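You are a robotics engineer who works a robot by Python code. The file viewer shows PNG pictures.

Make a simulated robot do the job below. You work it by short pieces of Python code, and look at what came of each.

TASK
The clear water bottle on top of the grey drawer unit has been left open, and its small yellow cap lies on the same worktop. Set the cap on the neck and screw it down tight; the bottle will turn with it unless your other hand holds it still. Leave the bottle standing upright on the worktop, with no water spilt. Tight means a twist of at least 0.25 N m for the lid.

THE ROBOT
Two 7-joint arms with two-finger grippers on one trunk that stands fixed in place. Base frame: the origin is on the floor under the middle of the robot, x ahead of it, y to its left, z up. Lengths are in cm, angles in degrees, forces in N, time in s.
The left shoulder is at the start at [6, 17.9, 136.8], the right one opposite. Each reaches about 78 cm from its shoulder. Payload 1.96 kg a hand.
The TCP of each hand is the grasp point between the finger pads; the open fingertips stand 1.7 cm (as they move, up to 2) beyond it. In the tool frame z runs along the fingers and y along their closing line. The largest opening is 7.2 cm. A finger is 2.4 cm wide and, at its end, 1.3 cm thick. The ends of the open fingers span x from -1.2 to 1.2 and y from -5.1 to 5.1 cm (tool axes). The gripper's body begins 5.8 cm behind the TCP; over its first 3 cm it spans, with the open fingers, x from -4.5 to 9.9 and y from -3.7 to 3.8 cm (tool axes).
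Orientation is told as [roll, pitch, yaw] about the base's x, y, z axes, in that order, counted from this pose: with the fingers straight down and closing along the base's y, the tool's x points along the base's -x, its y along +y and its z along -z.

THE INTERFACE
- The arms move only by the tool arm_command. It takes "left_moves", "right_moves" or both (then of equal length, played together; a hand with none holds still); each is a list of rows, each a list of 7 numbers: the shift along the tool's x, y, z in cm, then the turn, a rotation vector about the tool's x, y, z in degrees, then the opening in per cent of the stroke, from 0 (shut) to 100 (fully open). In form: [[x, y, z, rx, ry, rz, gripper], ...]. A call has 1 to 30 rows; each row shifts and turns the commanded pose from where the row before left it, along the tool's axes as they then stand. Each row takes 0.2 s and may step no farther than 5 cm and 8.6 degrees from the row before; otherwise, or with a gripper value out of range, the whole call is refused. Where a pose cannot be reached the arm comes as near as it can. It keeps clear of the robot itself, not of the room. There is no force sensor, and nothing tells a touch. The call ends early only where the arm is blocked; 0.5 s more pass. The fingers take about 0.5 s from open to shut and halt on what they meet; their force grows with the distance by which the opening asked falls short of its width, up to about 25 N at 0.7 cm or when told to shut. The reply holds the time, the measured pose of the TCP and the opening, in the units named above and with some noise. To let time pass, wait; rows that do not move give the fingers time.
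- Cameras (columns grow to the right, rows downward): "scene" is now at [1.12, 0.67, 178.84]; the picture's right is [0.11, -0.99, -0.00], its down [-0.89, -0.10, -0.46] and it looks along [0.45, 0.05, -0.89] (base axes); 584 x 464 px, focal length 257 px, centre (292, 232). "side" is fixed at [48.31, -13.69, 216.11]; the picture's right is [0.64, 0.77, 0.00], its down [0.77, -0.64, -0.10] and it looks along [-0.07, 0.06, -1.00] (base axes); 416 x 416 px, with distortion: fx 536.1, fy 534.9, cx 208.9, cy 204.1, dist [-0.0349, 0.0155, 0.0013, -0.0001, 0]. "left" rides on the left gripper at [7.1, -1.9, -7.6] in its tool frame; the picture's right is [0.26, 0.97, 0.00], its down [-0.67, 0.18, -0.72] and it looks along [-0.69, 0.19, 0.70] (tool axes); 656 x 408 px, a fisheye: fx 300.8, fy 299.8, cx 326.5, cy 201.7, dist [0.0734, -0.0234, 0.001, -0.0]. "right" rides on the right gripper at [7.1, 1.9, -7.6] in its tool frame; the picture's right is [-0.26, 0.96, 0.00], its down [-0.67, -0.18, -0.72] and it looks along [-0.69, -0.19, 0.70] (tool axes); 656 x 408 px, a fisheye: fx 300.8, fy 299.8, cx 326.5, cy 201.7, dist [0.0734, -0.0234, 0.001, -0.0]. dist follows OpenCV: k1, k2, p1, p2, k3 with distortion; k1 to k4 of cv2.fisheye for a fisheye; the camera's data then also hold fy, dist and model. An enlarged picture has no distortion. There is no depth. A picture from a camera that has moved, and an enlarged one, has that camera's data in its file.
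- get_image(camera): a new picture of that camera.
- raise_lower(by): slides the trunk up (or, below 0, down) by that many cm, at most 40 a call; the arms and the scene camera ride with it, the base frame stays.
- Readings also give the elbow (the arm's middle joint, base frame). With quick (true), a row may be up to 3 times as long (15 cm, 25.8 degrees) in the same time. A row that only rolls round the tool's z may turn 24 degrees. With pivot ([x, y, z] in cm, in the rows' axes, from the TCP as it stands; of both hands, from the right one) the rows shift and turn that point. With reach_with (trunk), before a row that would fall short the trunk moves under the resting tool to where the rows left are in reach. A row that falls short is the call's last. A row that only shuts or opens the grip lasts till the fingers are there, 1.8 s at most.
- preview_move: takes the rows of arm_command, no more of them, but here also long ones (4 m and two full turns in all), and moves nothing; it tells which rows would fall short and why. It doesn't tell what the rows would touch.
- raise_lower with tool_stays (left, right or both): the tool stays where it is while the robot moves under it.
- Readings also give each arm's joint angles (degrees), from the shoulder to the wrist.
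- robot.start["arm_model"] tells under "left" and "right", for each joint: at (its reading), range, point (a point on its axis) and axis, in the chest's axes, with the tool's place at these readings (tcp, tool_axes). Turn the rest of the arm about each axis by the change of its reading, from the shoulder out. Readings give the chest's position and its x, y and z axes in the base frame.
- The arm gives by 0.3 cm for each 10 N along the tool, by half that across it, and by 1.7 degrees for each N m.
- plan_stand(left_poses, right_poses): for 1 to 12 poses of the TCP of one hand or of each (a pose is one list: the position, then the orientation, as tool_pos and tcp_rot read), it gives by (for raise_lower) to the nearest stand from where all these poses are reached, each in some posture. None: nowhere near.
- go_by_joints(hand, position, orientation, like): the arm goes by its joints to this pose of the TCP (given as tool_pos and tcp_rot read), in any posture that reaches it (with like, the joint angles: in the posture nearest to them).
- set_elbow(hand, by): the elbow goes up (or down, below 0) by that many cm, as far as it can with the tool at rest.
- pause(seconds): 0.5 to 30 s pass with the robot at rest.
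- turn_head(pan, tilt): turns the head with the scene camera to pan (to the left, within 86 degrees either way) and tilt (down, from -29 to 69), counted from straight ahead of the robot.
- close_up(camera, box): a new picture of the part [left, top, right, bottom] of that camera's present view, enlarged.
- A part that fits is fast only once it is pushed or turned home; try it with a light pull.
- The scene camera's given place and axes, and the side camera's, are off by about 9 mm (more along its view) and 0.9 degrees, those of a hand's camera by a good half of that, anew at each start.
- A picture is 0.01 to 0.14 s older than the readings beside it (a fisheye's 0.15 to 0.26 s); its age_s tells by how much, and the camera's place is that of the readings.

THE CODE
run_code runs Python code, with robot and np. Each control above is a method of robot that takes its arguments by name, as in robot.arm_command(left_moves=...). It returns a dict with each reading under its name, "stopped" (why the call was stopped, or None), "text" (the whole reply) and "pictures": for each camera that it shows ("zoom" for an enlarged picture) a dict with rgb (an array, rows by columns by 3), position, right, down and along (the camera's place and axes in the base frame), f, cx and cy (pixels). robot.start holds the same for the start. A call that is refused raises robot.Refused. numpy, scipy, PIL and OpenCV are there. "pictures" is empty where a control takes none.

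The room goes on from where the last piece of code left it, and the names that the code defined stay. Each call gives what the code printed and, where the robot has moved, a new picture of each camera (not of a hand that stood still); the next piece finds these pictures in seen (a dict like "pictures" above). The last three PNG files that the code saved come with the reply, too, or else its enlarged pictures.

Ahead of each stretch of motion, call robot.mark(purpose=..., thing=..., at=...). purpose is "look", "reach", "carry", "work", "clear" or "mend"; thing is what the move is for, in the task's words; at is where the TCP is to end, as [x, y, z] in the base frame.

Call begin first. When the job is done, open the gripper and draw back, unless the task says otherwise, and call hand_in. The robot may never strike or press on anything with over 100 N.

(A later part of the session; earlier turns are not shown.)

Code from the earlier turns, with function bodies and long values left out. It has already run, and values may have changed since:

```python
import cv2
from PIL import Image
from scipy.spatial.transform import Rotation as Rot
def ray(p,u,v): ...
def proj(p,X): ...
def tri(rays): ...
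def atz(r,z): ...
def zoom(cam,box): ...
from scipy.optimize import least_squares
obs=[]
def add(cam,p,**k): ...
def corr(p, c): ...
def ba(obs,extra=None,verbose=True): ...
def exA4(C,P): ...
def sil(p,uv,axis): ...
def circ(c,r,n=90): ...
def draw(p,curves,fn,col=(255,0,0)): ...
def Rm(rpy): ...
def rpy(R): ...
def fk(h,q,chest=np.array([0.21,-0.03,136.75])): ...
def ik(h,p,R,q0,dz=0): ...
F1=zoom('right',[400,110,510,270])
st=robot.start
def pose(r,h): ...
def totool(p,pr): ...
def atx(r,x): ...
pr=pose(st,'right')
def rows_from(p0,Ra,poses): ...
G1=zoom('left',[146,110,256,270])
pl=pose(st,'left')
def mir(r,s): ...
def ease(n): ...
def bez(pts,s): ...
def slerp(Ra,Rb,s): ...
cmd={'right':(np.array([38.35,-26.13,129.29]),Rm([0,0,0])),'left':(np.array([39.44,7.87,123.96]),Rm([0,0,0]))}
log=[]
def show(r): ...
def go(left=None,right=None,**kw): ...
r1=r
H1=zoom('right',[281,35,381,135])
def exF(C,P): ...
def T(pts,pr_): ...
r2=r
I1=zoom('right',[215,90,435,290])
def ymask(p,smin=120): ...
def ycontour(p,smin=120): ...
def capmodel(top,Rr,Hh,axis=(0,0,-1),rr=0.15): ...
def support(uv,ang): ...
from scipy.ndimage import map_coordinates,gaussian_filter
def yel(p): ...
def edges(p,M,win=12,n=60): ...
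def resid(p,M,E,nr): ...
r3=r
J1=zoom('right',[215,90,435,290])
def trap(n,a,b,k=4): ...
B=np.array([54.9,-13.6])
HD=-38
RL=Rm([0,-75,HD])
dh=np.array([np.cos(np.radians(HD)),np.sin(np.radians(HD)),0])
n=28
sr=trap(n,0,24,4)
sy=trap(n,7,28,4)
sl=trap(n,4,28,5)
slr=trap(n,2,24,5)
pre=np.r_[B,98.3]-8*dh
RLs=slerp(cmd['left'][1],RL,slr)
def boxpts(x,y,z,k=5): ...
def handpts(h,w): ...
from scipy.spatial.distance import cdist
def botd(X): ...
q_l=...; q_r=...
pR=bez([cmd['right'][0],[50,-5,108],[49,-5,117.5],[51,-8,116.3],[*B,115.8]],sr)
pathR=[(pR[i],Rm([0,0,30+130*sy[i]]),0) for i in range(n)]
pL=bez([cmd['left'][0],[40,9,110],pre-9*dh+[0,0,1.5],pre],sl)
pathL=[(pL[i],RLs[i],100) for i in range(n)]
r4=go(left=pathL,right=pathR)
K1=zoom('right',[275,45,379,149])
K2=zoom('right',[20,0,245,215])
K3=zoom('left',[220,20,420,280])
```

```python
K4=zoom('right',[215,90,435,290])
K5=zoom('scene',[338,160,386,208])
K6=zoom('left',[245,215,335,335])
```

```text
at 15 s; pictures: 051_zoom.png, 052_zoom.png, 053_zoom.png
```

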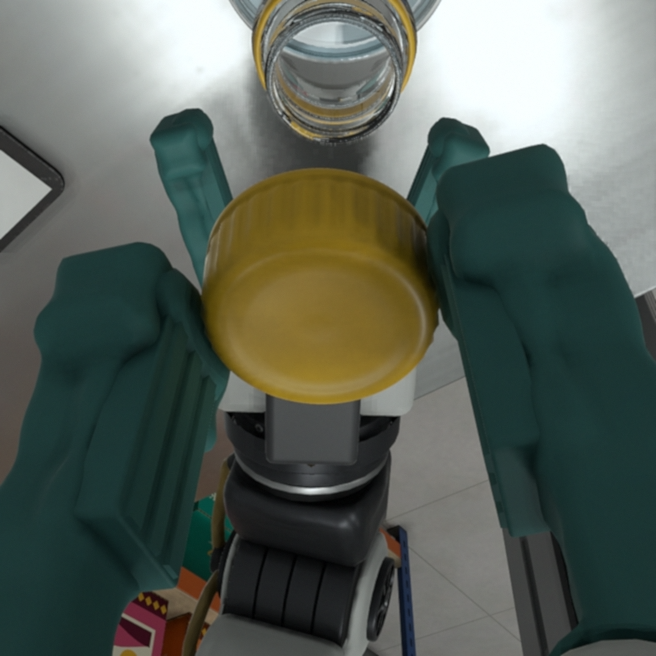

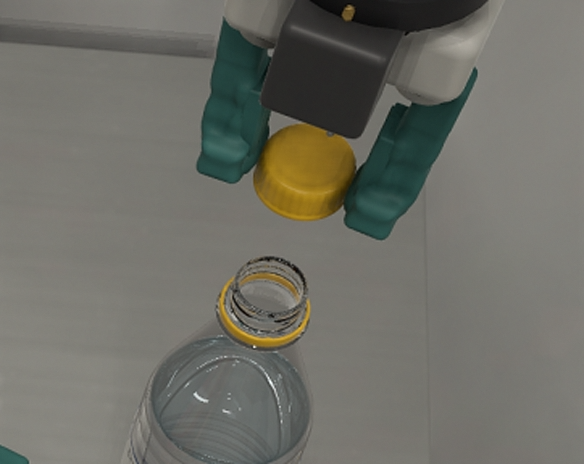

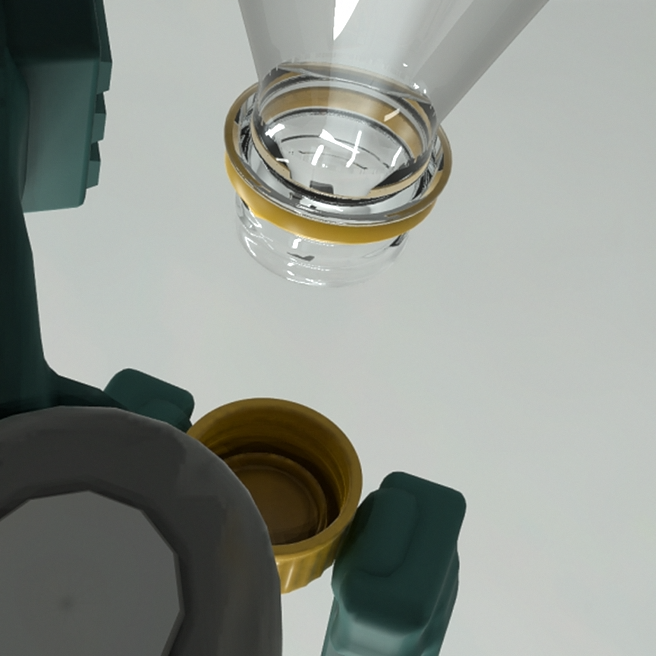

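```python
add('right',K1,neck=(328,378))
add('right',K2,P1=(536.5,573),P2=(467,642.5),P3=(225,515),P4=(246.5,354),B1=(457,628),B2=(301.5,542))
add('scene',K5,neck=(270,287))
add('right',I1,cap=(329,297))
C,P=ba(obs,exF)
print(totool(corr(F1,C['right']),pr)['position'],totool(corr(G1,C['left']),pl)['position'])
pl4=pose(r4,'left');pr4=pose(r4,'right')
q=corr(K3,C['left'])
Ls=[(232,70),(215.5,180),(198.5,297)];Rs=[(514,150),(480,255),(443,356)]
for uv in Ls+Rs+[(191,375),(413,427),(198,335),(425,398)]: print(uv,sil(q,uv,P['neck']))
for Rr in (3.15,3.2,3.25):
    def f(a):
        o_=[]
        for uvs,sg in((Ls,1),(Rs,-1)):
            for uv in uvs:
                o,d=ray(q,*uv);d2=d[:2]/np.linalg.norm(d[:2]);w=a-o[:2];o_.append(d2[0]*w[1]-d2[1]*w[0]-sg*Rr)
        return o_
    s_=least_squares(f,B);print(Rr,s_.x,np.array(s_.fun),'tool',pl4[1].T@(np.r_[s_.x,98]-pl4[0]))
print('neck xy in left tool',pl4[1].T@(np.r_[P['neck'][:2],98]-pl4[0]))
print('neck in right tool',pr4[1].T@(P['neck']-pr4[0]))
```

```text
cost 66.23965762977924 108
left [-0.17 -0.18 -0.31 -0.3   0.69  0.23] [0.04 0.18 0.18 0.06 0.09 0.1 ]
right [ 0.14 -0.06  0.27  0.78 -0.3   0.05] [0.02 0.18 0.17 0.09 0.07 0.09]
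side [ 0.1  -0.22  0.16  0.38 -0.42  0.47] [0.43 0.44 0.49 0.21 0.21 0.2 ]
scene [-0.73 -0.25 -1.45 -0.36 -1.36 -0.57] [0.42 0.4  0.37 0.22 0.23 0.18]
B1 [50.69 25.65 87.93] [0.08 0.08 0.25]
B2 [70.72 27.81 87.92] [0.11 0.1  0.26]
P1 [50.2   6.97 87.91] [0.06 0.05 0.25]
P2 [47.84 27.82 87.92] [0.08 0.08 0.25]
P3 [77.29 30.99 87.92] [0.12 0.12 0.26]
P4 [79.57 10.28 87.92] [0.09 0.09 0.26]
cap [50.13 -4.94 88.45] [0.05 0.02 0.25]
neck [ 54.92 -13.48 108.72] [0.03 0.03 0.25]
[ 6.74  2.08 -7.48] [ 7.21 -2.3  -7.74]
(232, 70) (3.3, 93.7)
(215.5, 180) (3.29, 96.0)
(198.5, 297) (3.26, 98.8)
(514, 150) (-3.26, 93.6)
(480, 255) (-3.33, 96.0)
(443, 356) (-3.3, 98.6)
(191, 375) (3.15, 101.0)
(413, 427) (-3.17, 100.8)
(198, 335) (3.13, 99.8)
(425, 398) (-3.21, 99.9)
3.15 [ 54.28 -13.1 ] [ 0.01  0.   -0.02  0.03 -0.03 -0.  ] tool [-1.59  0.17  7.15]
3.2 [ 54.51 -13.24] [ 0.01  0.   -0.02  0.03 -0.03 -0.  ] tool [-1.66  0.2   7.41]
3.25 [ 54.74 -13.37] [ 0.01  0.   -0.02  0.03 -0.03 -0.  ] tool [-1.73  0.24  7.66]
neck xy in left tool [-1.78  0.26  7.86]
neck in right tool [0.08 0.02 7.18]
at 15 s; pictures: none, as the robot has not moved
```

```python
B=np.array([54.91,-13.47])
tgt=np.r_[B,97.2]-0.7*dh+np.array([0.13,0.04,-0.03])
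n=8;s=ease(n)
pL=bez([cmd['left'][0],tgt-5*dh+[0,0,.2],tgt-2.5*dh,tgt],s)
robot.mark(purpose='reach',thing='water bottle',at=[float(v) for v in tgt])
r5=go(left=[(pL[i],RL,100) for i in range(n)])
pl5=pose(r5,'left');print(pl5[1].T@(np.r_[B,97.2]-pl5[0]))
L1=zoom('left',[170,60,490,340])
L2=zoom('right',[275,45,379,149])
L3=zoom('scene',[325,175,385,235])
```

```text
t 17.4 stopped None
left [54.24, -12.86, 97.24] [-0.2, -74.7, -37.8] w 7.2 q [-13.8, 97.2, 20.5, 69.0, -23.1, -54.3, -14.1] | cmd [ 54.49 -13.    97.17] [  0. -75. -38.]
right [54.84, -13.46, 115.9] [0.0, -0.1, 160.0] w 3.11 q [15.5, 52.6, 30.6, 81.4, -30.0, 54.2, -137.0] | cmd [ 54.9 -13.6 115.8] [  0.   0. 160.]
chest [0.37, -0.23, 136.62]
[-0.2  -0.07  0.88]
at 17 s; pictures: scene, left, side, 055_zoom.png, 056_zoom.png, 057_zoom.png
```

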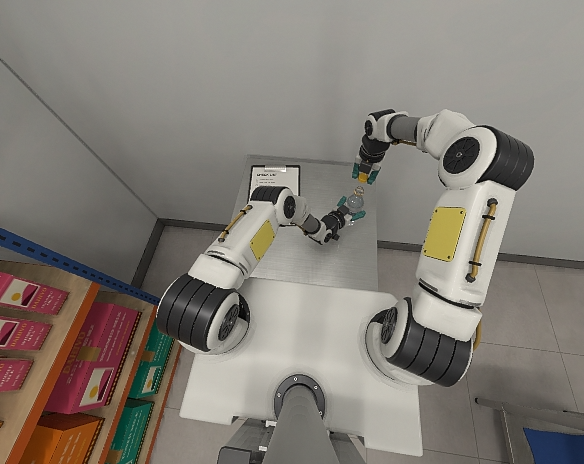

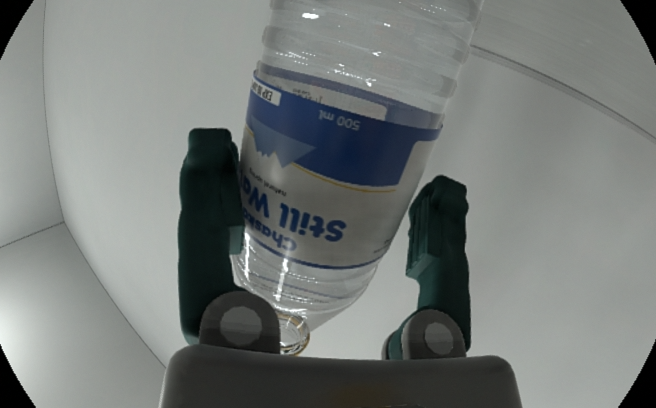

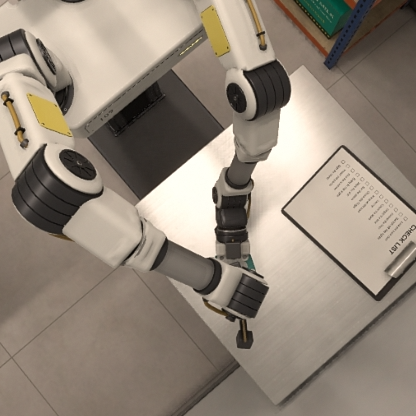

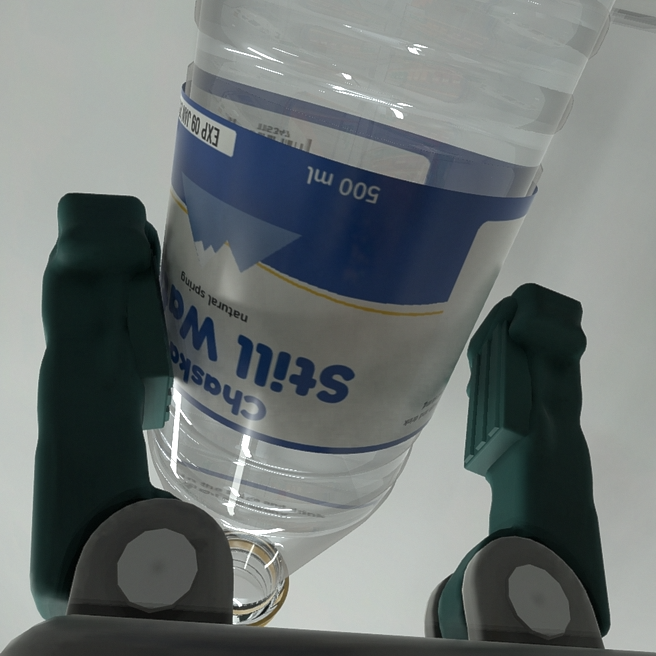

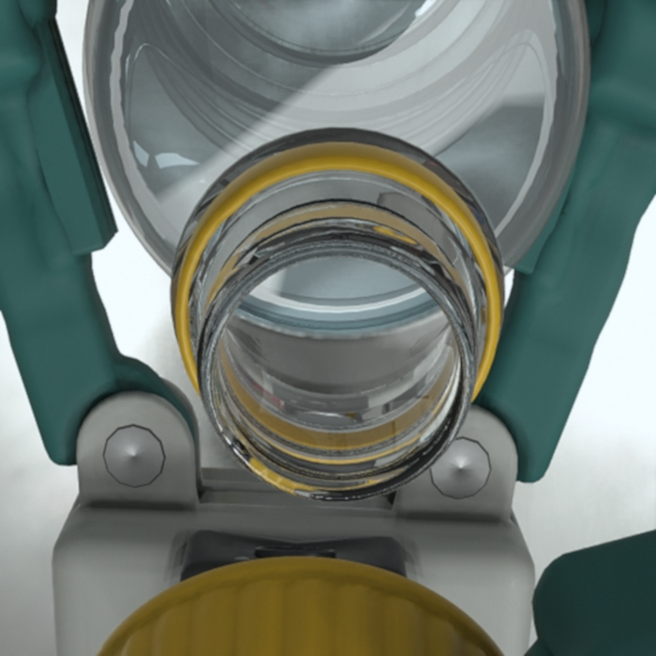

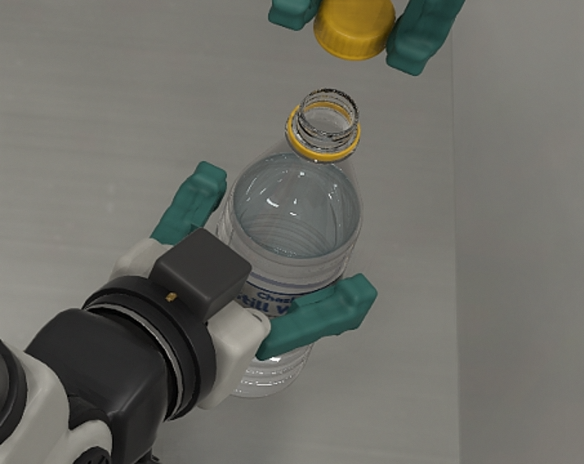

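```python
q=corr(L1,C['left'])
for uv in [(181,92),(167,210),(537,190),(490,298),(440,402),(197,30),(600,40)]: print(uv,sil(q,uv,B))
for nm,p_,uv in(('K1',K1,(328,378)),('L2',L2,(336.5,370))):
    print(nm,atz(ray(corr(p_,C['right']),*uv),108.72),p_['position'],p_['along']*100)
# head camera: compare neck patch
def rew(p,ref):
    k=p['f']/ref['f'];M=np.array([[k,0,p['cx']-k*ref['cx']],[0,k,p['cy']-k*ref['cy']]])
    return cv2.warpAffine(p['rgb'],M,ref['rgb'].shape[1::-1],flags=cv2.WARP_INVERSE_MAP|cv2.INTER_CUBIC)
a=K5['rgb'].astype(np.float32).mean(2);b=rew(L3,K5).astype(np.float32).mean(2)
print('neck',cv2.phaseCorrelate(a[245:355,205:325].copy(),b[245:355,205:325].copy(),cv2.createHanningWindow((120,110),cv2.CV_32F)))
print('fingers',cv2.phaseCorrelate(a[150:245,240:420].copy(),b[150:245,240:420].copy(),cv2.createHanningWindow((180,95),cv2.CV_32F)))
M1=zoom('right',[260,0,400,140])
```

```text
(181, 92) (3.19, 93.5)
(167, 210) (3.18, 95.5)
(537, 190) (-3.16, 93.4)
(490, 298) (-3.22, 95.4)
(440, 402) (-3.21, 97.9)
(197, 30) (3.06, 92.6)
(600, 40) (-3.07, 91.2)
K1 [ 54.92 -13.47 108.72] [ 60.9  -17.54 123.47] [-58.58  41.15 -69.83]
L2 [ 54.92 -13.6  108.72] [ 60.88 -17.57 123.48] [-58.55  41.18 -69.83]
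neck ((-0.47369925099543053, -0.7907809775356682), 0.9875553822517396)
fingers ((-2.226946583470763, -0.1931485463252045), 0.9708756772456346)
at 17 s; pictures: 059_zoom.png
```

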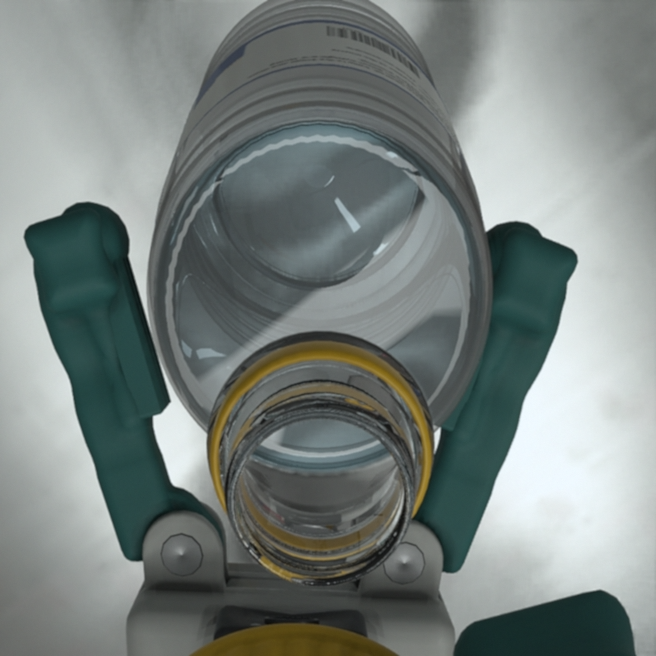

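```python
p1=cmd['left'][0]+0.3*dh+RL@np.array([0,-0.03,0])
r6=go(left=[(p1,RL,100),(p1,RL,94),(p1,RL,88),(p1,RL,82),(p1,RL,60),(p1,RL,60)])
N1=zoom('right',[275,45,379,149])
N2=zoom('scene',[338,160,386,208])
N3=zoom('left',[170,60,490,340])
```

```text
t 19.5 stopped None
left [54.56, -13.18, 97.28] [0.2, -75.1, -38.3] w 6.23 q [-14.0, 97.6, 20.5, 67.8, -23.4, -53.9, -13.7] | cmd [ 54.71 -13.21  97.17] [  0. -75. -38.]
right [54.85, -13.46, 115.88] [0.0, -0.1, 160.0] w 3.11 q [15.5, 52.6, 30.6, 81.3, -30.0, 54.2, -137.0] | cmd [ 54.9 -13.6 115.8] [  0.   0. 160.]
chest [0.37, -0.24, 136.62]
at 20 s; pictures: scene, left, side, 061_zoom.png, 062_zoom.png, 063_zoom.png
```

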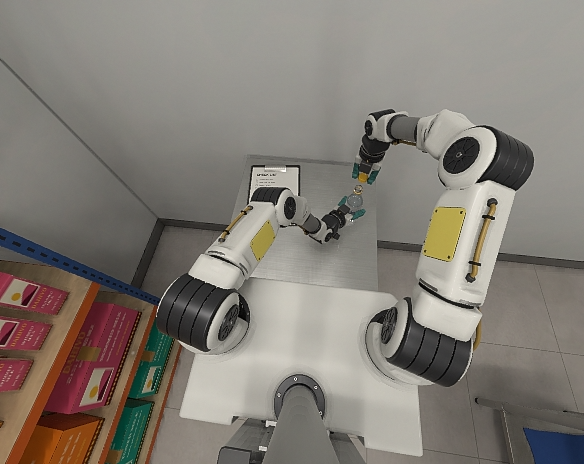

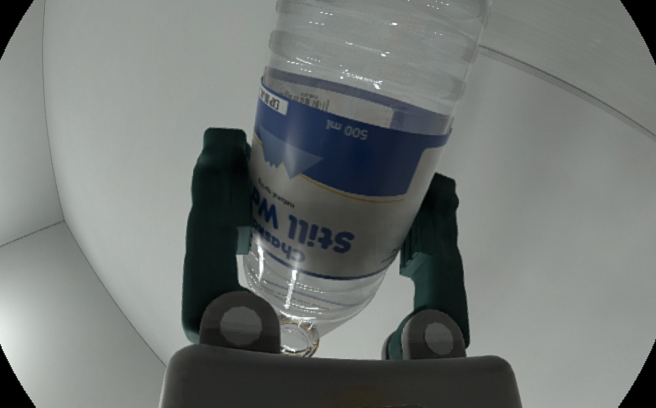

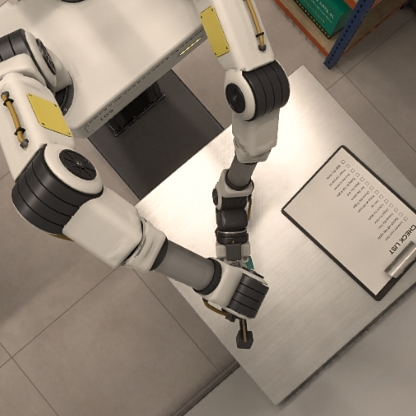

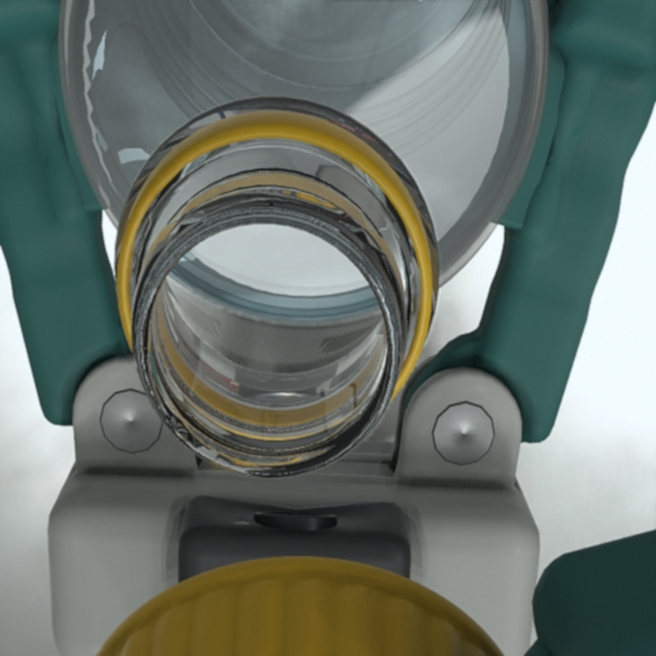

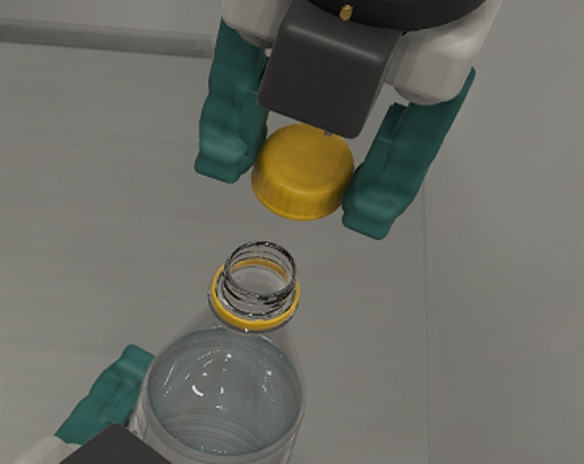

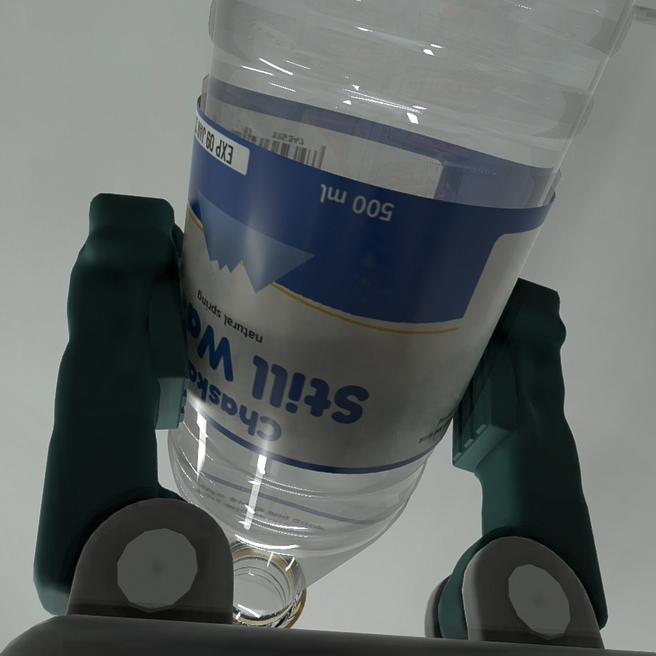

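```python
rr_=[ray(corr(N1,C['right']),268.5,343),ray(corr(N2,C['scene']),260,272.5)]
print('neck now',tri(rr_),atz(rr_[0],108.75))
print('neck before',tri([ray(corr(K1,C['right']),328,378),ray(corr(K5,C['scene']),270,287)]),tri([ray(corr(L2,C['right']),336.5,370),ray(corr(L3,C['scene']),329,114)]))
q=corr(N3,C['left'])
for uv in [(196,100),(184,225),(557,193),(520,280),(441,447),(211,20),(625,20),(590,110)]: print(uv,sil(q,uv,B))
N4=zoom('right',[260,0,400,140])
N5=zoom('scene',[325,175,385,235])
N6=zoom('left',[240,0,500,150])
```

```text
neck now (array([ 55.47, -13.19, 108.6 ]), [0.03, 0.03]) [ 55.51 -13.26 108.75]
neck before (array([ 54.89, -13.46, 108.63]), [0.01, 0.01]) (array([ 54.88, -13.54, 108.59]), [0.02, 0.02])
(196, 100) (2.95, 93.6)
(184, 225) (2.87, 95.8)
(557, 193) (-3.36, 93.4)
(520, 280) (-3.45, 94.9)
(441, 447) (-3.52, 98.8)
(211, 20) (2.89, 92.5)
(625, 20) (-3.16, 91.0)
(590, 110) (-3.26, 92.1)
at 20 s; pictures: 065_zoom.png, 066_zoom.png, 067_zoom.png
```

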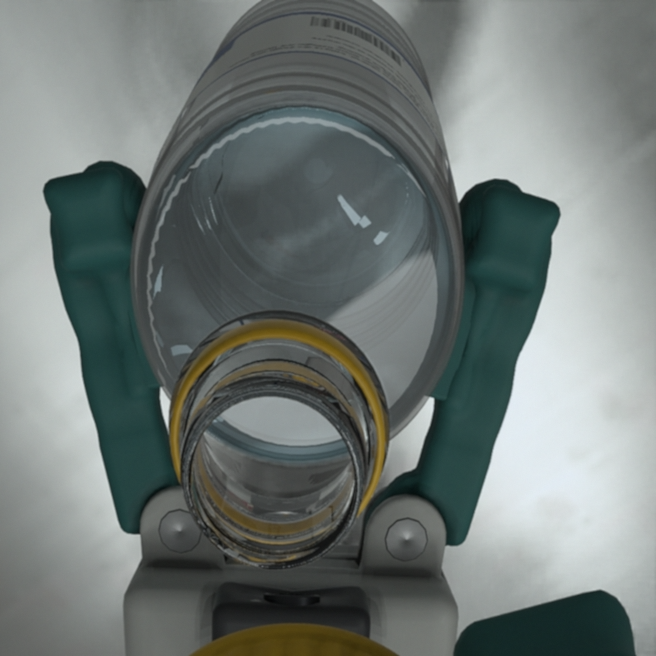

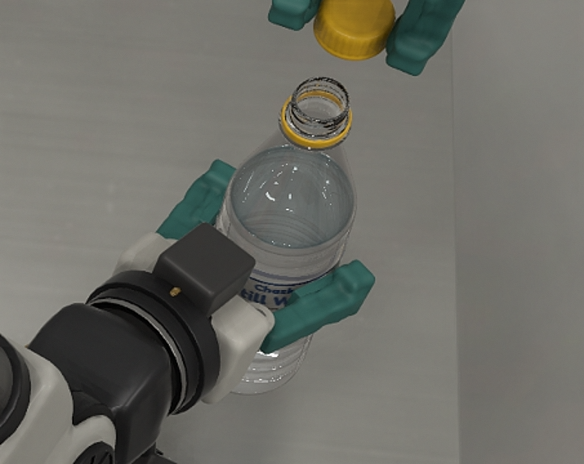

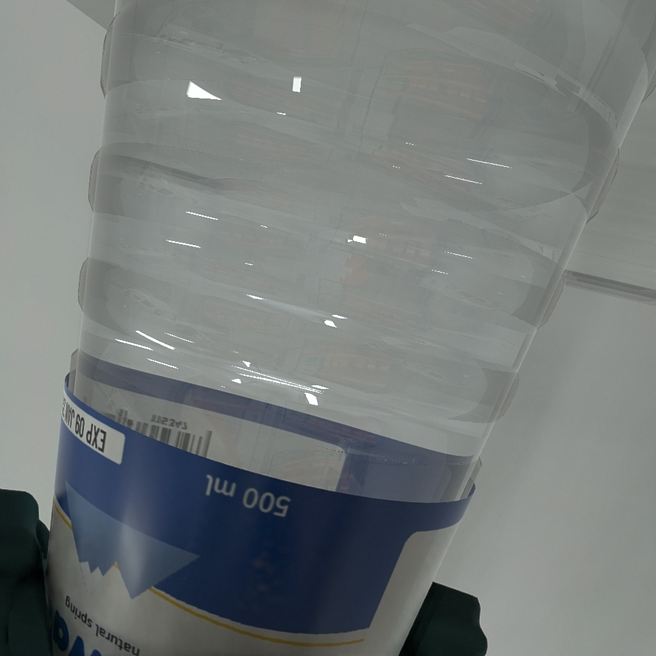

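```python
v=totool(corr(K4,C['right']),pr4)
y=np.array([0.1,0,0.6,1.2])
for it in range(3):
    e=edges(v,capmodel(y[:3],1.56,y[3],axis=(0,0,1)),win=12 if it==0 else 7)
    s2=least_squares(lambda y:resid(v,capmodel(y[:3],1.56,y[3],axis=(0,0,1)),*e),y,loss='soft_l1');y=s2.x
print('cap in tool',y,np.std(s2.fun))
vs=totool(corr(K5,C['scene']),pr4)
print('cap top by two cameras',tri([ray(v,322,320),ray(vs,307,160)]))
capT=y.copy()
u=np.array([0.88,0.47,0]);u/=np.linalg.norm(u)
piv=np.r_[B,87.35]+2.8*u
def rock(a):
    Q=Rot.from_rotvec(np.cross([0,0,1],u)*np.radians(-a)).as_matrix()
    return piv+Q@(cmd['left'][0]-piv),Q@cmd['left'][1]
n=6;s=ease(n)
pathL=[(*rock(1.72*min(1,si*1.3)),60) for si in s]
Rr_=Rm([0,0,160])
tg=np.array([54.89,-13.5,112.0])-Rr_@np.r_[capT[:2],0]+np.array([0.04,-0.1,-0.08])
pR=bez([cmd['right'][0],tg],s)
robot.mark(purpose='carry',thing='yellow cap onto the neck, bottle held upright',at=[54.9,-13.5,110.0])
r7=go(left=pathL,right=[(pR[i],Rr_,0) for i in range(n)])
O1=zoom('right',[262,70,382,190])
O2=zoom('scene',[338,163,386,211])
O3=zoom('left',[170,60,490,340])
```

```text
cap in tool [-0.13 -0.25  0.73  1.36] 1.99360813172035
cap top by two cameras (array([ 0.09, -0.2 ,  0.59]), [0.06, 0.06])
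t 21.1 stopped None
left [54.34, -13.29, 97.23] [5.9, -75.6, -43.7] w 6.23 q [-14.6, 97.9, 20.3, 67.7, -22.4, -54.9, -15.4] | cmd [ 54.45 -13.35  97.08] [  6.34 -75.61 -44.13]
right [54.99, -13.74, 111.97] [0.0, -0.1, 160.0] w 3.11 q [14.4, 57.6, 28.6, 80.1, -31.7, 50.3, -136.5] | cmd [ 54.97 -13.88 111.92] [  0.   0. 160.]
chest [0.34, -0.23, 136.62]
at 21 s; pictures: scene, right, left, side, 069_zoom.png, 070_zoom.png, 071_zoom.png
```

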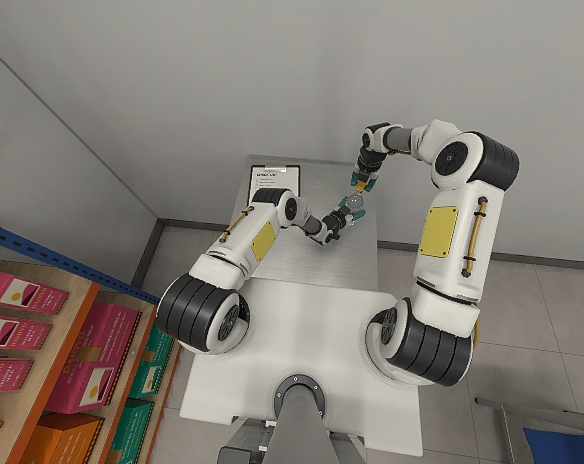

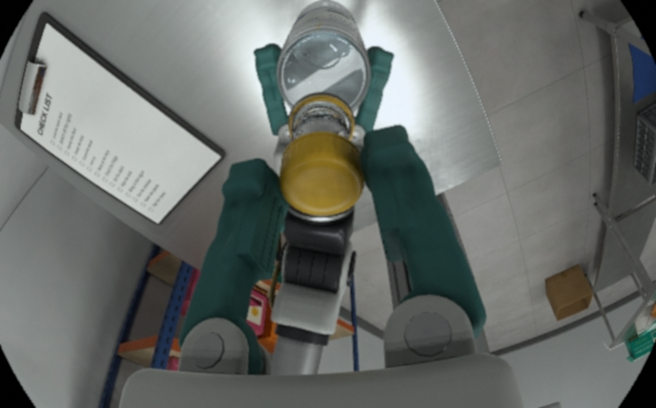

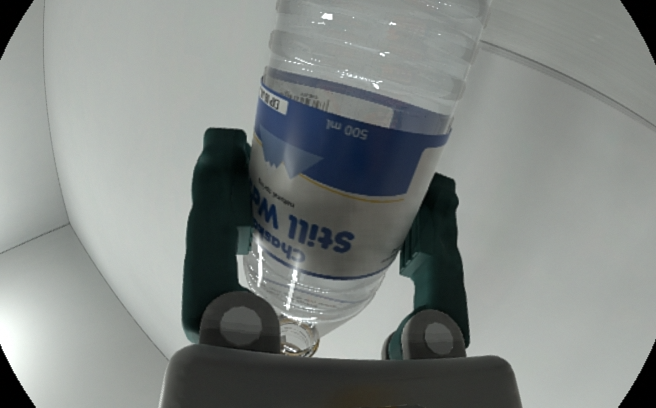

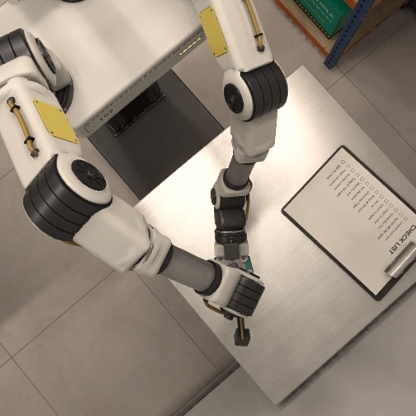

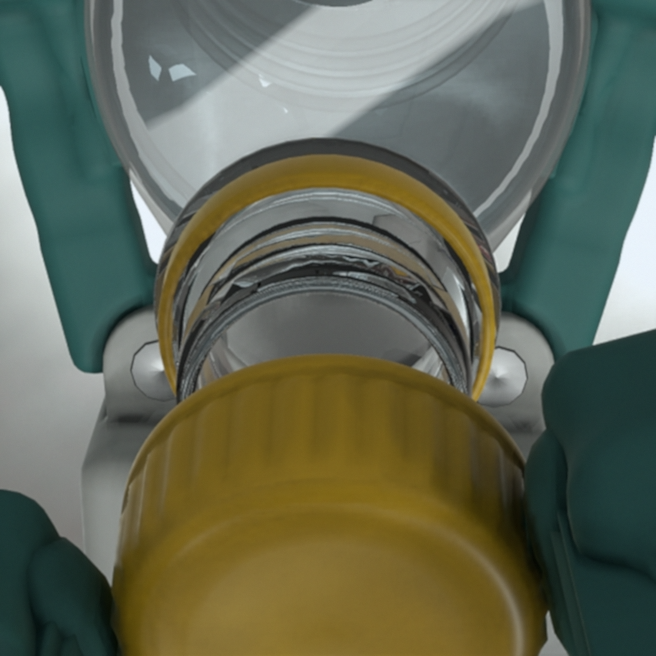

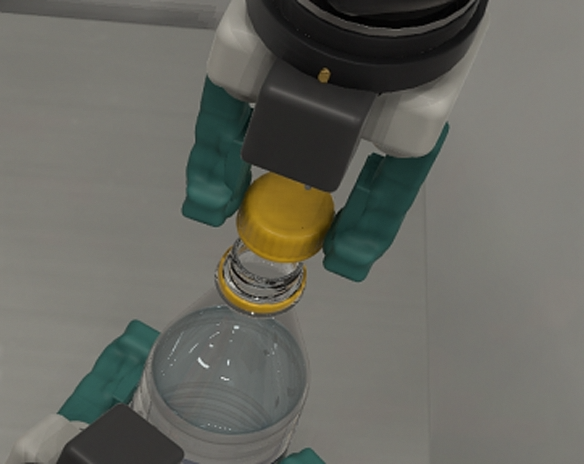

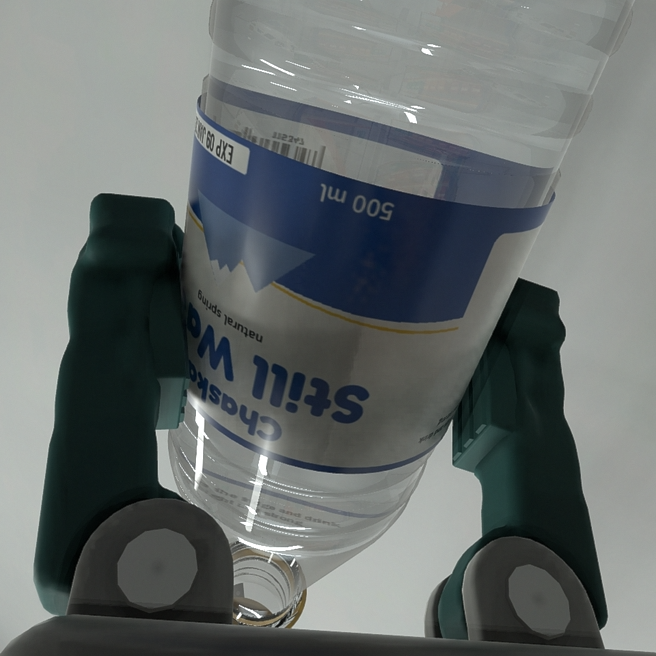

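```python
def arcfit(views,c0,r0,fixr=None,win=8,half=(80,80)):
    # fits a level circle (base frame) to the yellow edge on its side toward each camera
    x=np.r_[c0,r0]
    for it in range(4):
        EE=[]
        for p,hf in zip(views,half):
            Y=yel(p);d=p['position']-x[:3];a0=np.arctan2(d[1],d[0]);a=a0+np.radians(np.linspace(-hf,hf,40))
            cp=lambda a:x[:3]+x[3]*np.stack([np.cos(a),np.sin(a),0*a],1)
            uv=proj(p,cp(a));tg=proj(p,cp(a+.02))-proj(p,cp(a-.02));nr=np.stack([tg[:,1],-tg[:,0]],1);nr/=np.linalg.norm(nr,axis=1)[:,None]
            if ((uv-proj(p,x[:3]))*nr).sum()<0:nr=-nr
            sc=np.linalg.norm(uv[0]-uv[-1])/3.0
            w=sc*(0.16 if it==0 else 0.08);t=np.arange(-w,w,.25)
            E=np.array([u_+n_*t[np.argmin(np.gradient(map_coordinates(Y,[u_[1]+t*n_[1],u_[0]+t*n_[0]],order=1)))] for u_,n_ in zip(uv,nr)])
            EE.append((E,nr,sc))
        def f(y): return np.r_[np.concatenate([resid(p,circ(y[:3],y[3],200),E,nr)/sc*60 for p,(E,nr,sc) in zip(views,EE)]),[(y[3]-fixr)*300] if fixr else []]
        s_=least_squares(f,x,loss='soft_l1');x=s_.x
    return x,np.std(s_.fun)/60,EE
def both(a,b): return [corr(a,C['right']),corr(b,C['scene'])]
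ringK=arcfit(both(K1,K5),[54.89,-13.46,107.2],1.55);print('ring before grip',ringK[:2])
ringN=arcfit(both(N1,N2),[55.45,-13.2,107.2],1.55);print('ring leaning',ringN[:2])
ringO=arcfit(both(O1,O2),[55.0,-13.4,107.2],1.55);print('ring now',ringO[:2])
pr7=pose(r7,'right')
capO=arcfit(both(O1,O2),T([0,-.22,1.9],pr7)[0],1.55,half=(65,60));print('cap rim now',capO[:2],pr7[1].T@(capO[0][:3]-pr7[0]))
capK=arcfit(both(K4,K5),T([0,-.22,1.9],pr4)[0],1.55,half=(65,60));print('cap rim before',capK[:2],pr4[1].T@(capK[0][:3]-pr4[0]))
for p_,fn in zip(both(O1,O2),('a.png','b.png')):
    draw(p_,[circ(ringO[0][:3],ringO[0][3],40),circ(capO[0][:3],capO[0][3],40)],fn)
```

```text
ring before grip (array([ 54.89, -13.49, 107.19,   1.5 ]), np.float64(0.02615435221128258))
ring leaning (array([ 55.5 , -13.24, 107.16,   1.45]), np.float64(0.0422487159413164))
ring now (array([ 55.09, -13.53, 107.04,   1.47]), np.float64(0.04173916224698645))
cap rim now (array([ 55.05, -13.59, 110.26,   1.57]), np.float64(0.027171771729604784)) [ 0.01 -0.16  1.71]
cap rim before (array([ 55.01, -13.28, 114.2 ,   1.56]), np.float64(0.012409853195010373)) [ 0.1  -0.19  1.7 ]
at 21 s; pictures: a.png, b.png
```

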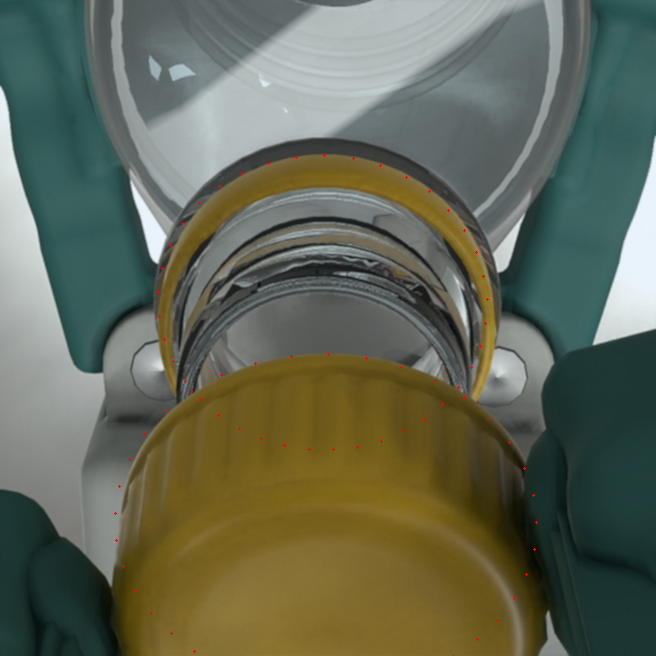

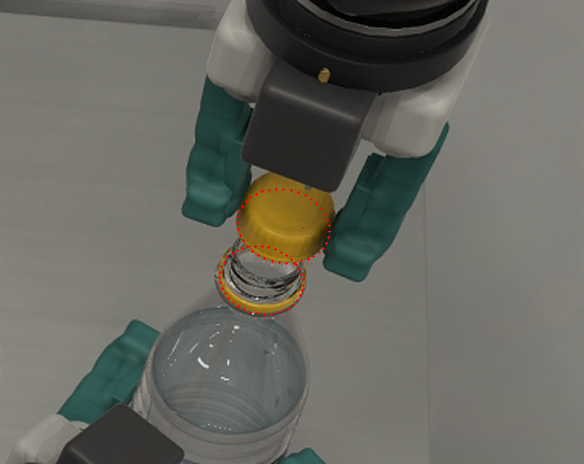

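```python
v=totool(corr(J1,C['right']),pose(r3,'right'))
print('pad corners',atx(ray(v,489,442),.74),atx(ray(v,119,514),.74),atx(ray(v,503,535),-.74),atx(ray(v,177,586),-.74))
p0=cmd['right'][0];p1=p0+np.array([0.04,0.06,-2.45])
n=7;s=ease(n)
r8=go(right=[(np.r_[p0[:2]+(p1-p0)[:2]*min(1,si*3),p0[2]+(p1[2]-p0[2])*si],Rr_,0) for si in s])
Q1=zoom('right',[215,90,435,290])
Q2=zoom('scene',[338,163,386,211])
Q3=zoom('left',[250,295,340,385])
```

```text
pad corners [ 0.74  1.84 -2.41] [ 0.74 -1.88 -2.53] [-0.74  1.78 -2.46] [-0.74 -1.88 -2.5 ]
t 22.6 stopped None
left [54.33, -13.27, 97.23] [5.6, -75.6, -43.4] w 6.23 q [-14.6, 98.1, 20.3, 67.5, -22.6, -54.9, -15.2] | cmd [ 54.45 -13.35  97.08] [  6.34 -75.61 -44.13]
right [55.02, -13.7, 109.87] [0.0, -0.1, 160.0] w 3.11 q [13.5, 60.7, 27.6, 78.7, -32.6, 48.6, -136.2] | cmd [ 55.01 -13.82 109.47] [  0.   0. 160.]
chest [0.31, -0.1, 136.73]
at 23 s; pictures: scene, right, side, 074_zoom.png, 075_zoom.png, 076_zoom.png
```

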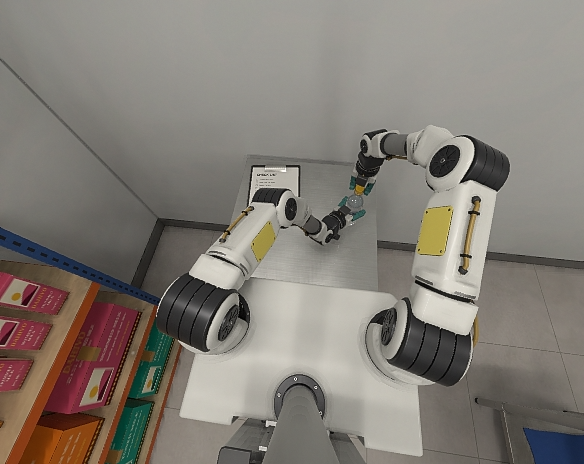

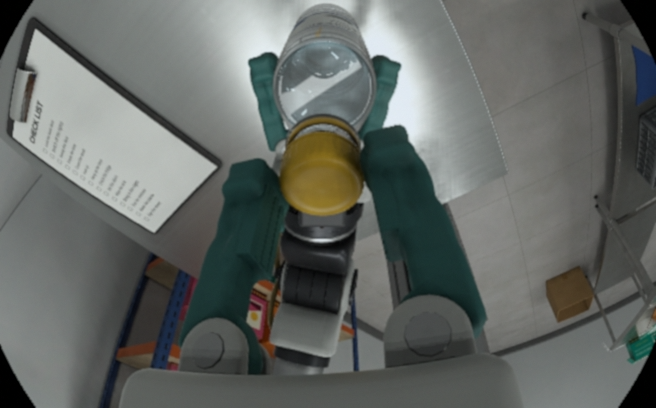

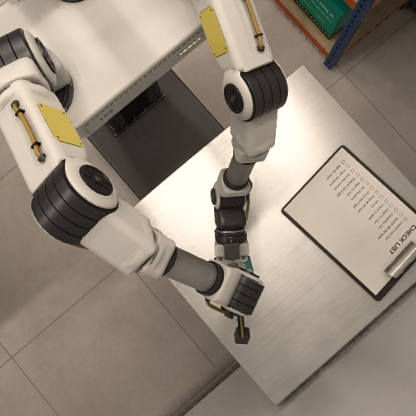

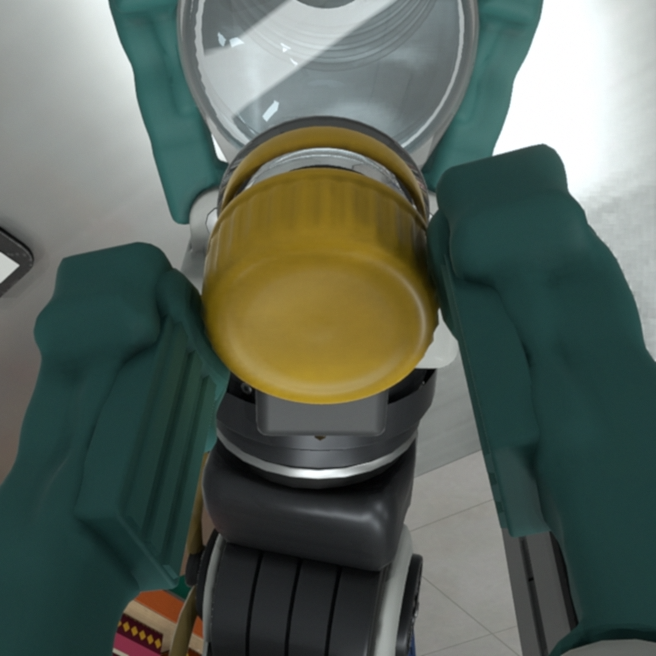

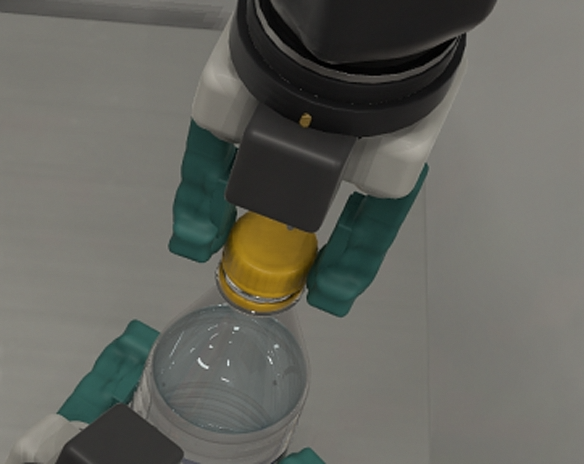

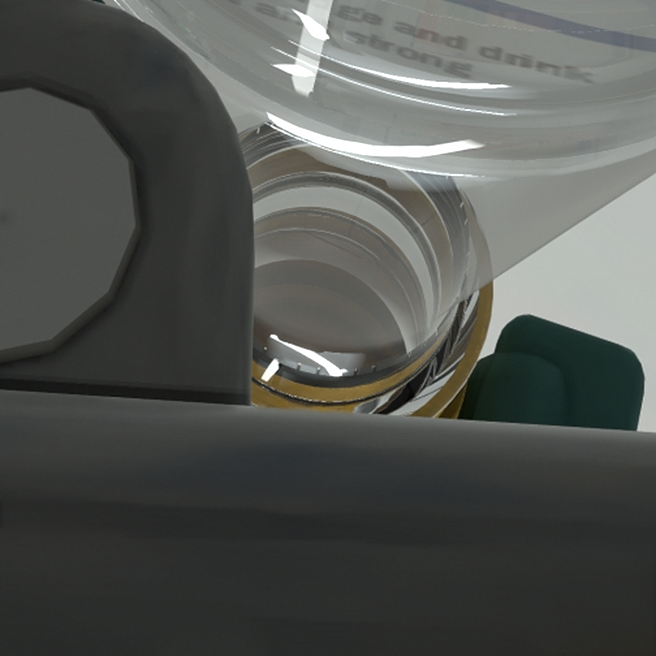

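```python
pr8=pose(r8,'right')
v=totool(corr(Q1,C['right']),pr8)
print('tip outer',atx(ray(v,553,148),1.26),atx(ray(v,62,260),1.26))
print('tip inner',atx(ray(v,440,172),1.26),atx(ray(v,158,246),1.26))
print('axis px',proj(v,[[0,0,.55],[0,0,1.1],[0,0,1.7]]))
draw(v,[circ([0,0,.62],1.55,60),circ([0,0,1.72],1.55,60)],'a.png')
Q4=zoom('right',[272,100,372,200])
Q5=zoom('scene',[348,178,372,202])
Image.fromarray(Q4['rgb']).save('b.png');Image.fromarray(Q5['rgb']).save('c.png')
```

```text
tip outer [1.26 3.1  1.21] [ 1.26 -3.18  1.28]
tip inner [1.26 1.79 1.26] [ 1.26 -1.8   1.09]
axis px [[323.43 318.9 ]
 [323.84 290.99]
 [324.26 262.73]]
at 23 s; pictures: a.png, b.png, c.png
```

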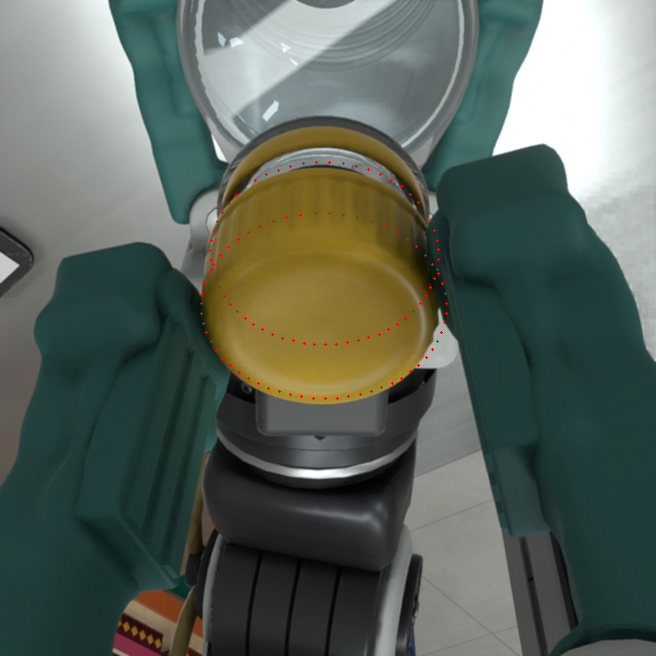

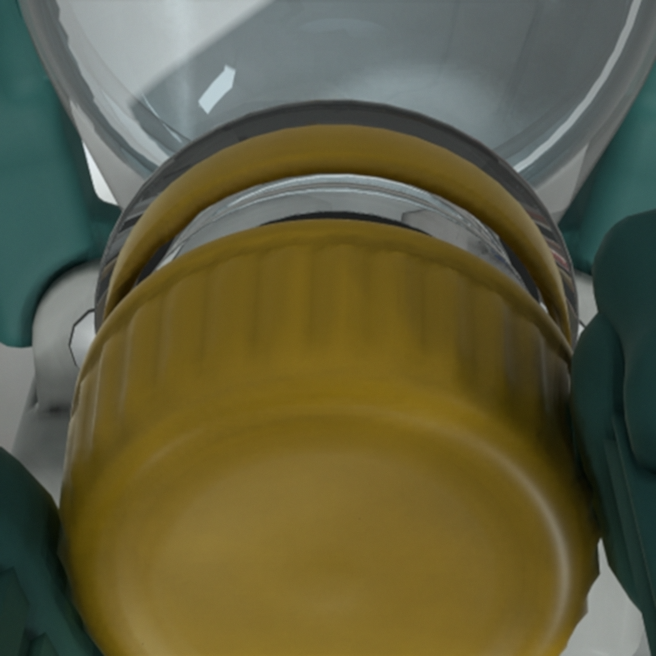

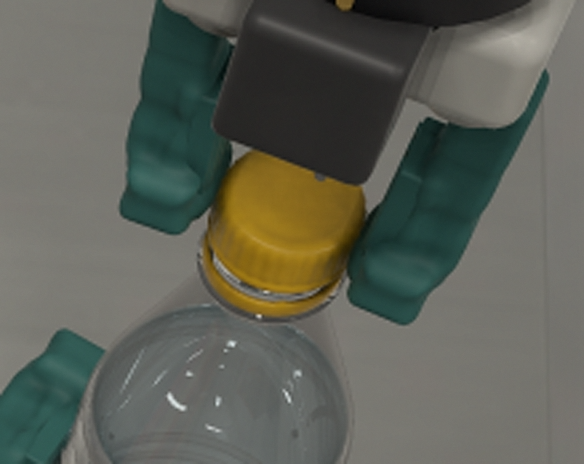

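```python
for nm,p_,r_ in(('F1',F1,st),('H1',H1,r1),('I1',I1,r2),('J1',J1,r3),('K4',K4,r4),('O1',O1,r7),('Q1',Q1,r8)):
    v=totool(p_,pose(r_,'right'));print(nm,v['position'],v['along']*100, np.array(p_['position'])-T([7.1,1.9,-7.6],pose(r_,'right'))[0])
print(r8['text'])
def turnpath(y0,y1,z0,z1,axis,off,step=12,k=3):
    n=int(np.ceil(abs(y1-y0)/step))+k-1;s=trap(n,0,n,k);out=[]
    for si in s:
        R=Rm([0,0,y0+(y1-y0)*si]);out.append((np.r_[axis,z0+(z1-z0)*si]-R@np.r_[off,0],R,0))
    return out
off=np.array([0.0,-0.07])
axc=(cmd['right'][0]+cmd['right'][1]@np.r_[off,0])[:2];print(axc)
tp=turnpath(160,-160,109.47,109.2,axc,off,step=20)
print(robot.preview_move(right_moves=rows_from(*cmd['right'],tp))['text'])
```

```text
F1 [ 6.92  1.98 -7.72] [-68.97 -18.89  69.9 ] [0.18 0.08 0.12]
H1 [ 6.98  1.91 -7.64] [-69.01 -18.64  69.93] [0.1  0.07 0.04]
I1 [ 7.07  2.18 -7.61] [-69.03 -19.02  69.81] [-0.12  0.26  0.01]
J1 [ 7.02  1.93 -7.61] [-68.94 -18.56  70.03] [0.05 0.06 0.01]
K4 [ 7.07  1.81 -7.58] [-69.   -18.75  69.92] [ 0.    0.1  -0.02]
O1 [ 6.97  1.87 -7.52] [-69.02 -18.84  69.86] [-0.11  0.08 -0.08]
Q1 [ 6.91  1.91 -7.55] [-69.02 -18.75  69.88] [-0.18  0.06 -0.05]
t: 22.6
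left_tool_pos: [54.33, -13.27, 97.23]
left_tcp_rot: [5.6, -75.6, -43.4]
left_grip_width: 6.23
left_joint angles: [-14.6, 98.1, 20.3, 67.5, -22.6, -54.9, -15.2]
left_elbow: [31.29, 10.07, 129.77]
right_tool_pos: [55.02, -13.7, 109.87]
right_tcp_rot: [0.0, -0.1, 160.0]
right_grip_width: 3.11
right_joint angles: [13.5, 60.7, 27.6, 78.7, -32.6, 48.6, -136.2]
right_elbow: [30.37, -21.59, 147.35]
right joints allow a turn about the tool's z of: [350.0, -40.0]
trunk travel left (down, up): [-91.3, 7.7]
chest position: [0.31, -0.1, 136.73]
chest axes: [[1.0, 0.0, -0.0019], [0.0, 1.0, 0.0005], [0.0019, -0.0005, 1.0]]
head pan, tilt: [6.2, 62.8]
[ 55.03 -13.76]
every row is in reach
at 23 s; pictures: scene, side
```

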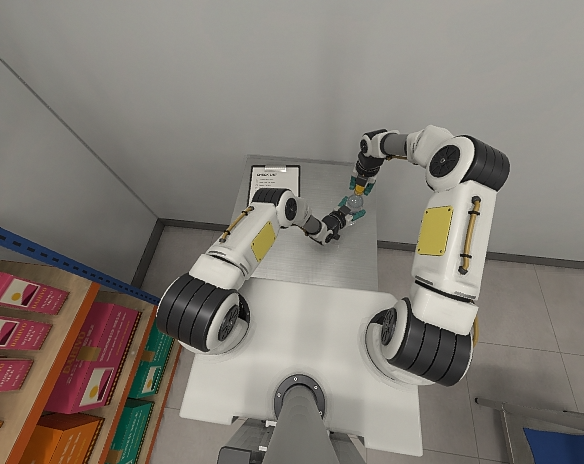

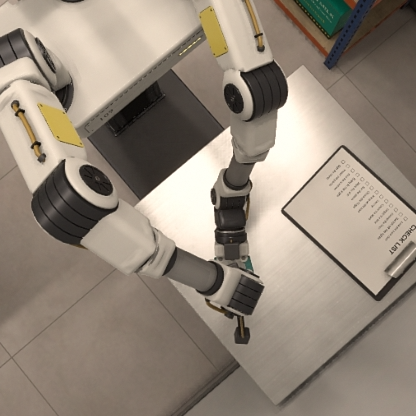

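```python
def roll(deg,step=14,k=3,dz=0,g=0):
    n=int(np.ceil(abs(deg)/step))+k-1;s=trap(n,0,n,k);p,R=cmd['right']
    return [(p+np.array([0,0,dz*si]),R@Rot.from_rotvec([0,0,np.radians(deg*si)]).as_matrix(),g) for si in s]
def goroll(path):
    rows=rows_from(*cmd['right'],path)
    rows=[[0 if abs(v)<1e-6 else v for v in row] for row in rows]
    r=robot.arm_command(right_moves=rows);cmd['right']=(path[-1][0],path[-1][1]);log.append(r);show(r);return r
robot.mark(purpose='work',thing='screw the yellow cap down on the bottle',at=[55.0,-13.7,109.4])
r9=goroll(roll(160))
S1=zoom('right',[272,100,372,200])
S2=zoom('scene',[348,178,372,202])
S3=zoom('left',[170,60,490,340])
```

```text
t 25.8 stopped None
left [54.24, -13.39, 97.18] [6.6, -75.6, -44.4] w 6.23 q [-14.7, 98.2, 20.3, 67.3, -22.5, -54.9, -15.5] | cmd [ 54.45 -13.35  97.08] [  6.34 -75.61 -44.13]
right [54.96, -13.62, 109.61] [0.1, 0.1, 0.0] w 3.11 q [-9.1, 57.2, -6.2, 78.7, 7.6, 44.4, 0.3] | cmd [ 55.01 -13.82 109.47] [0. 0. 0.]
chest [0.26, -0.11, 136.69]
at 26 s; pictures: scene, right, side, 083_zoom.png, 084_zoom.png, 085_zoom.png
```

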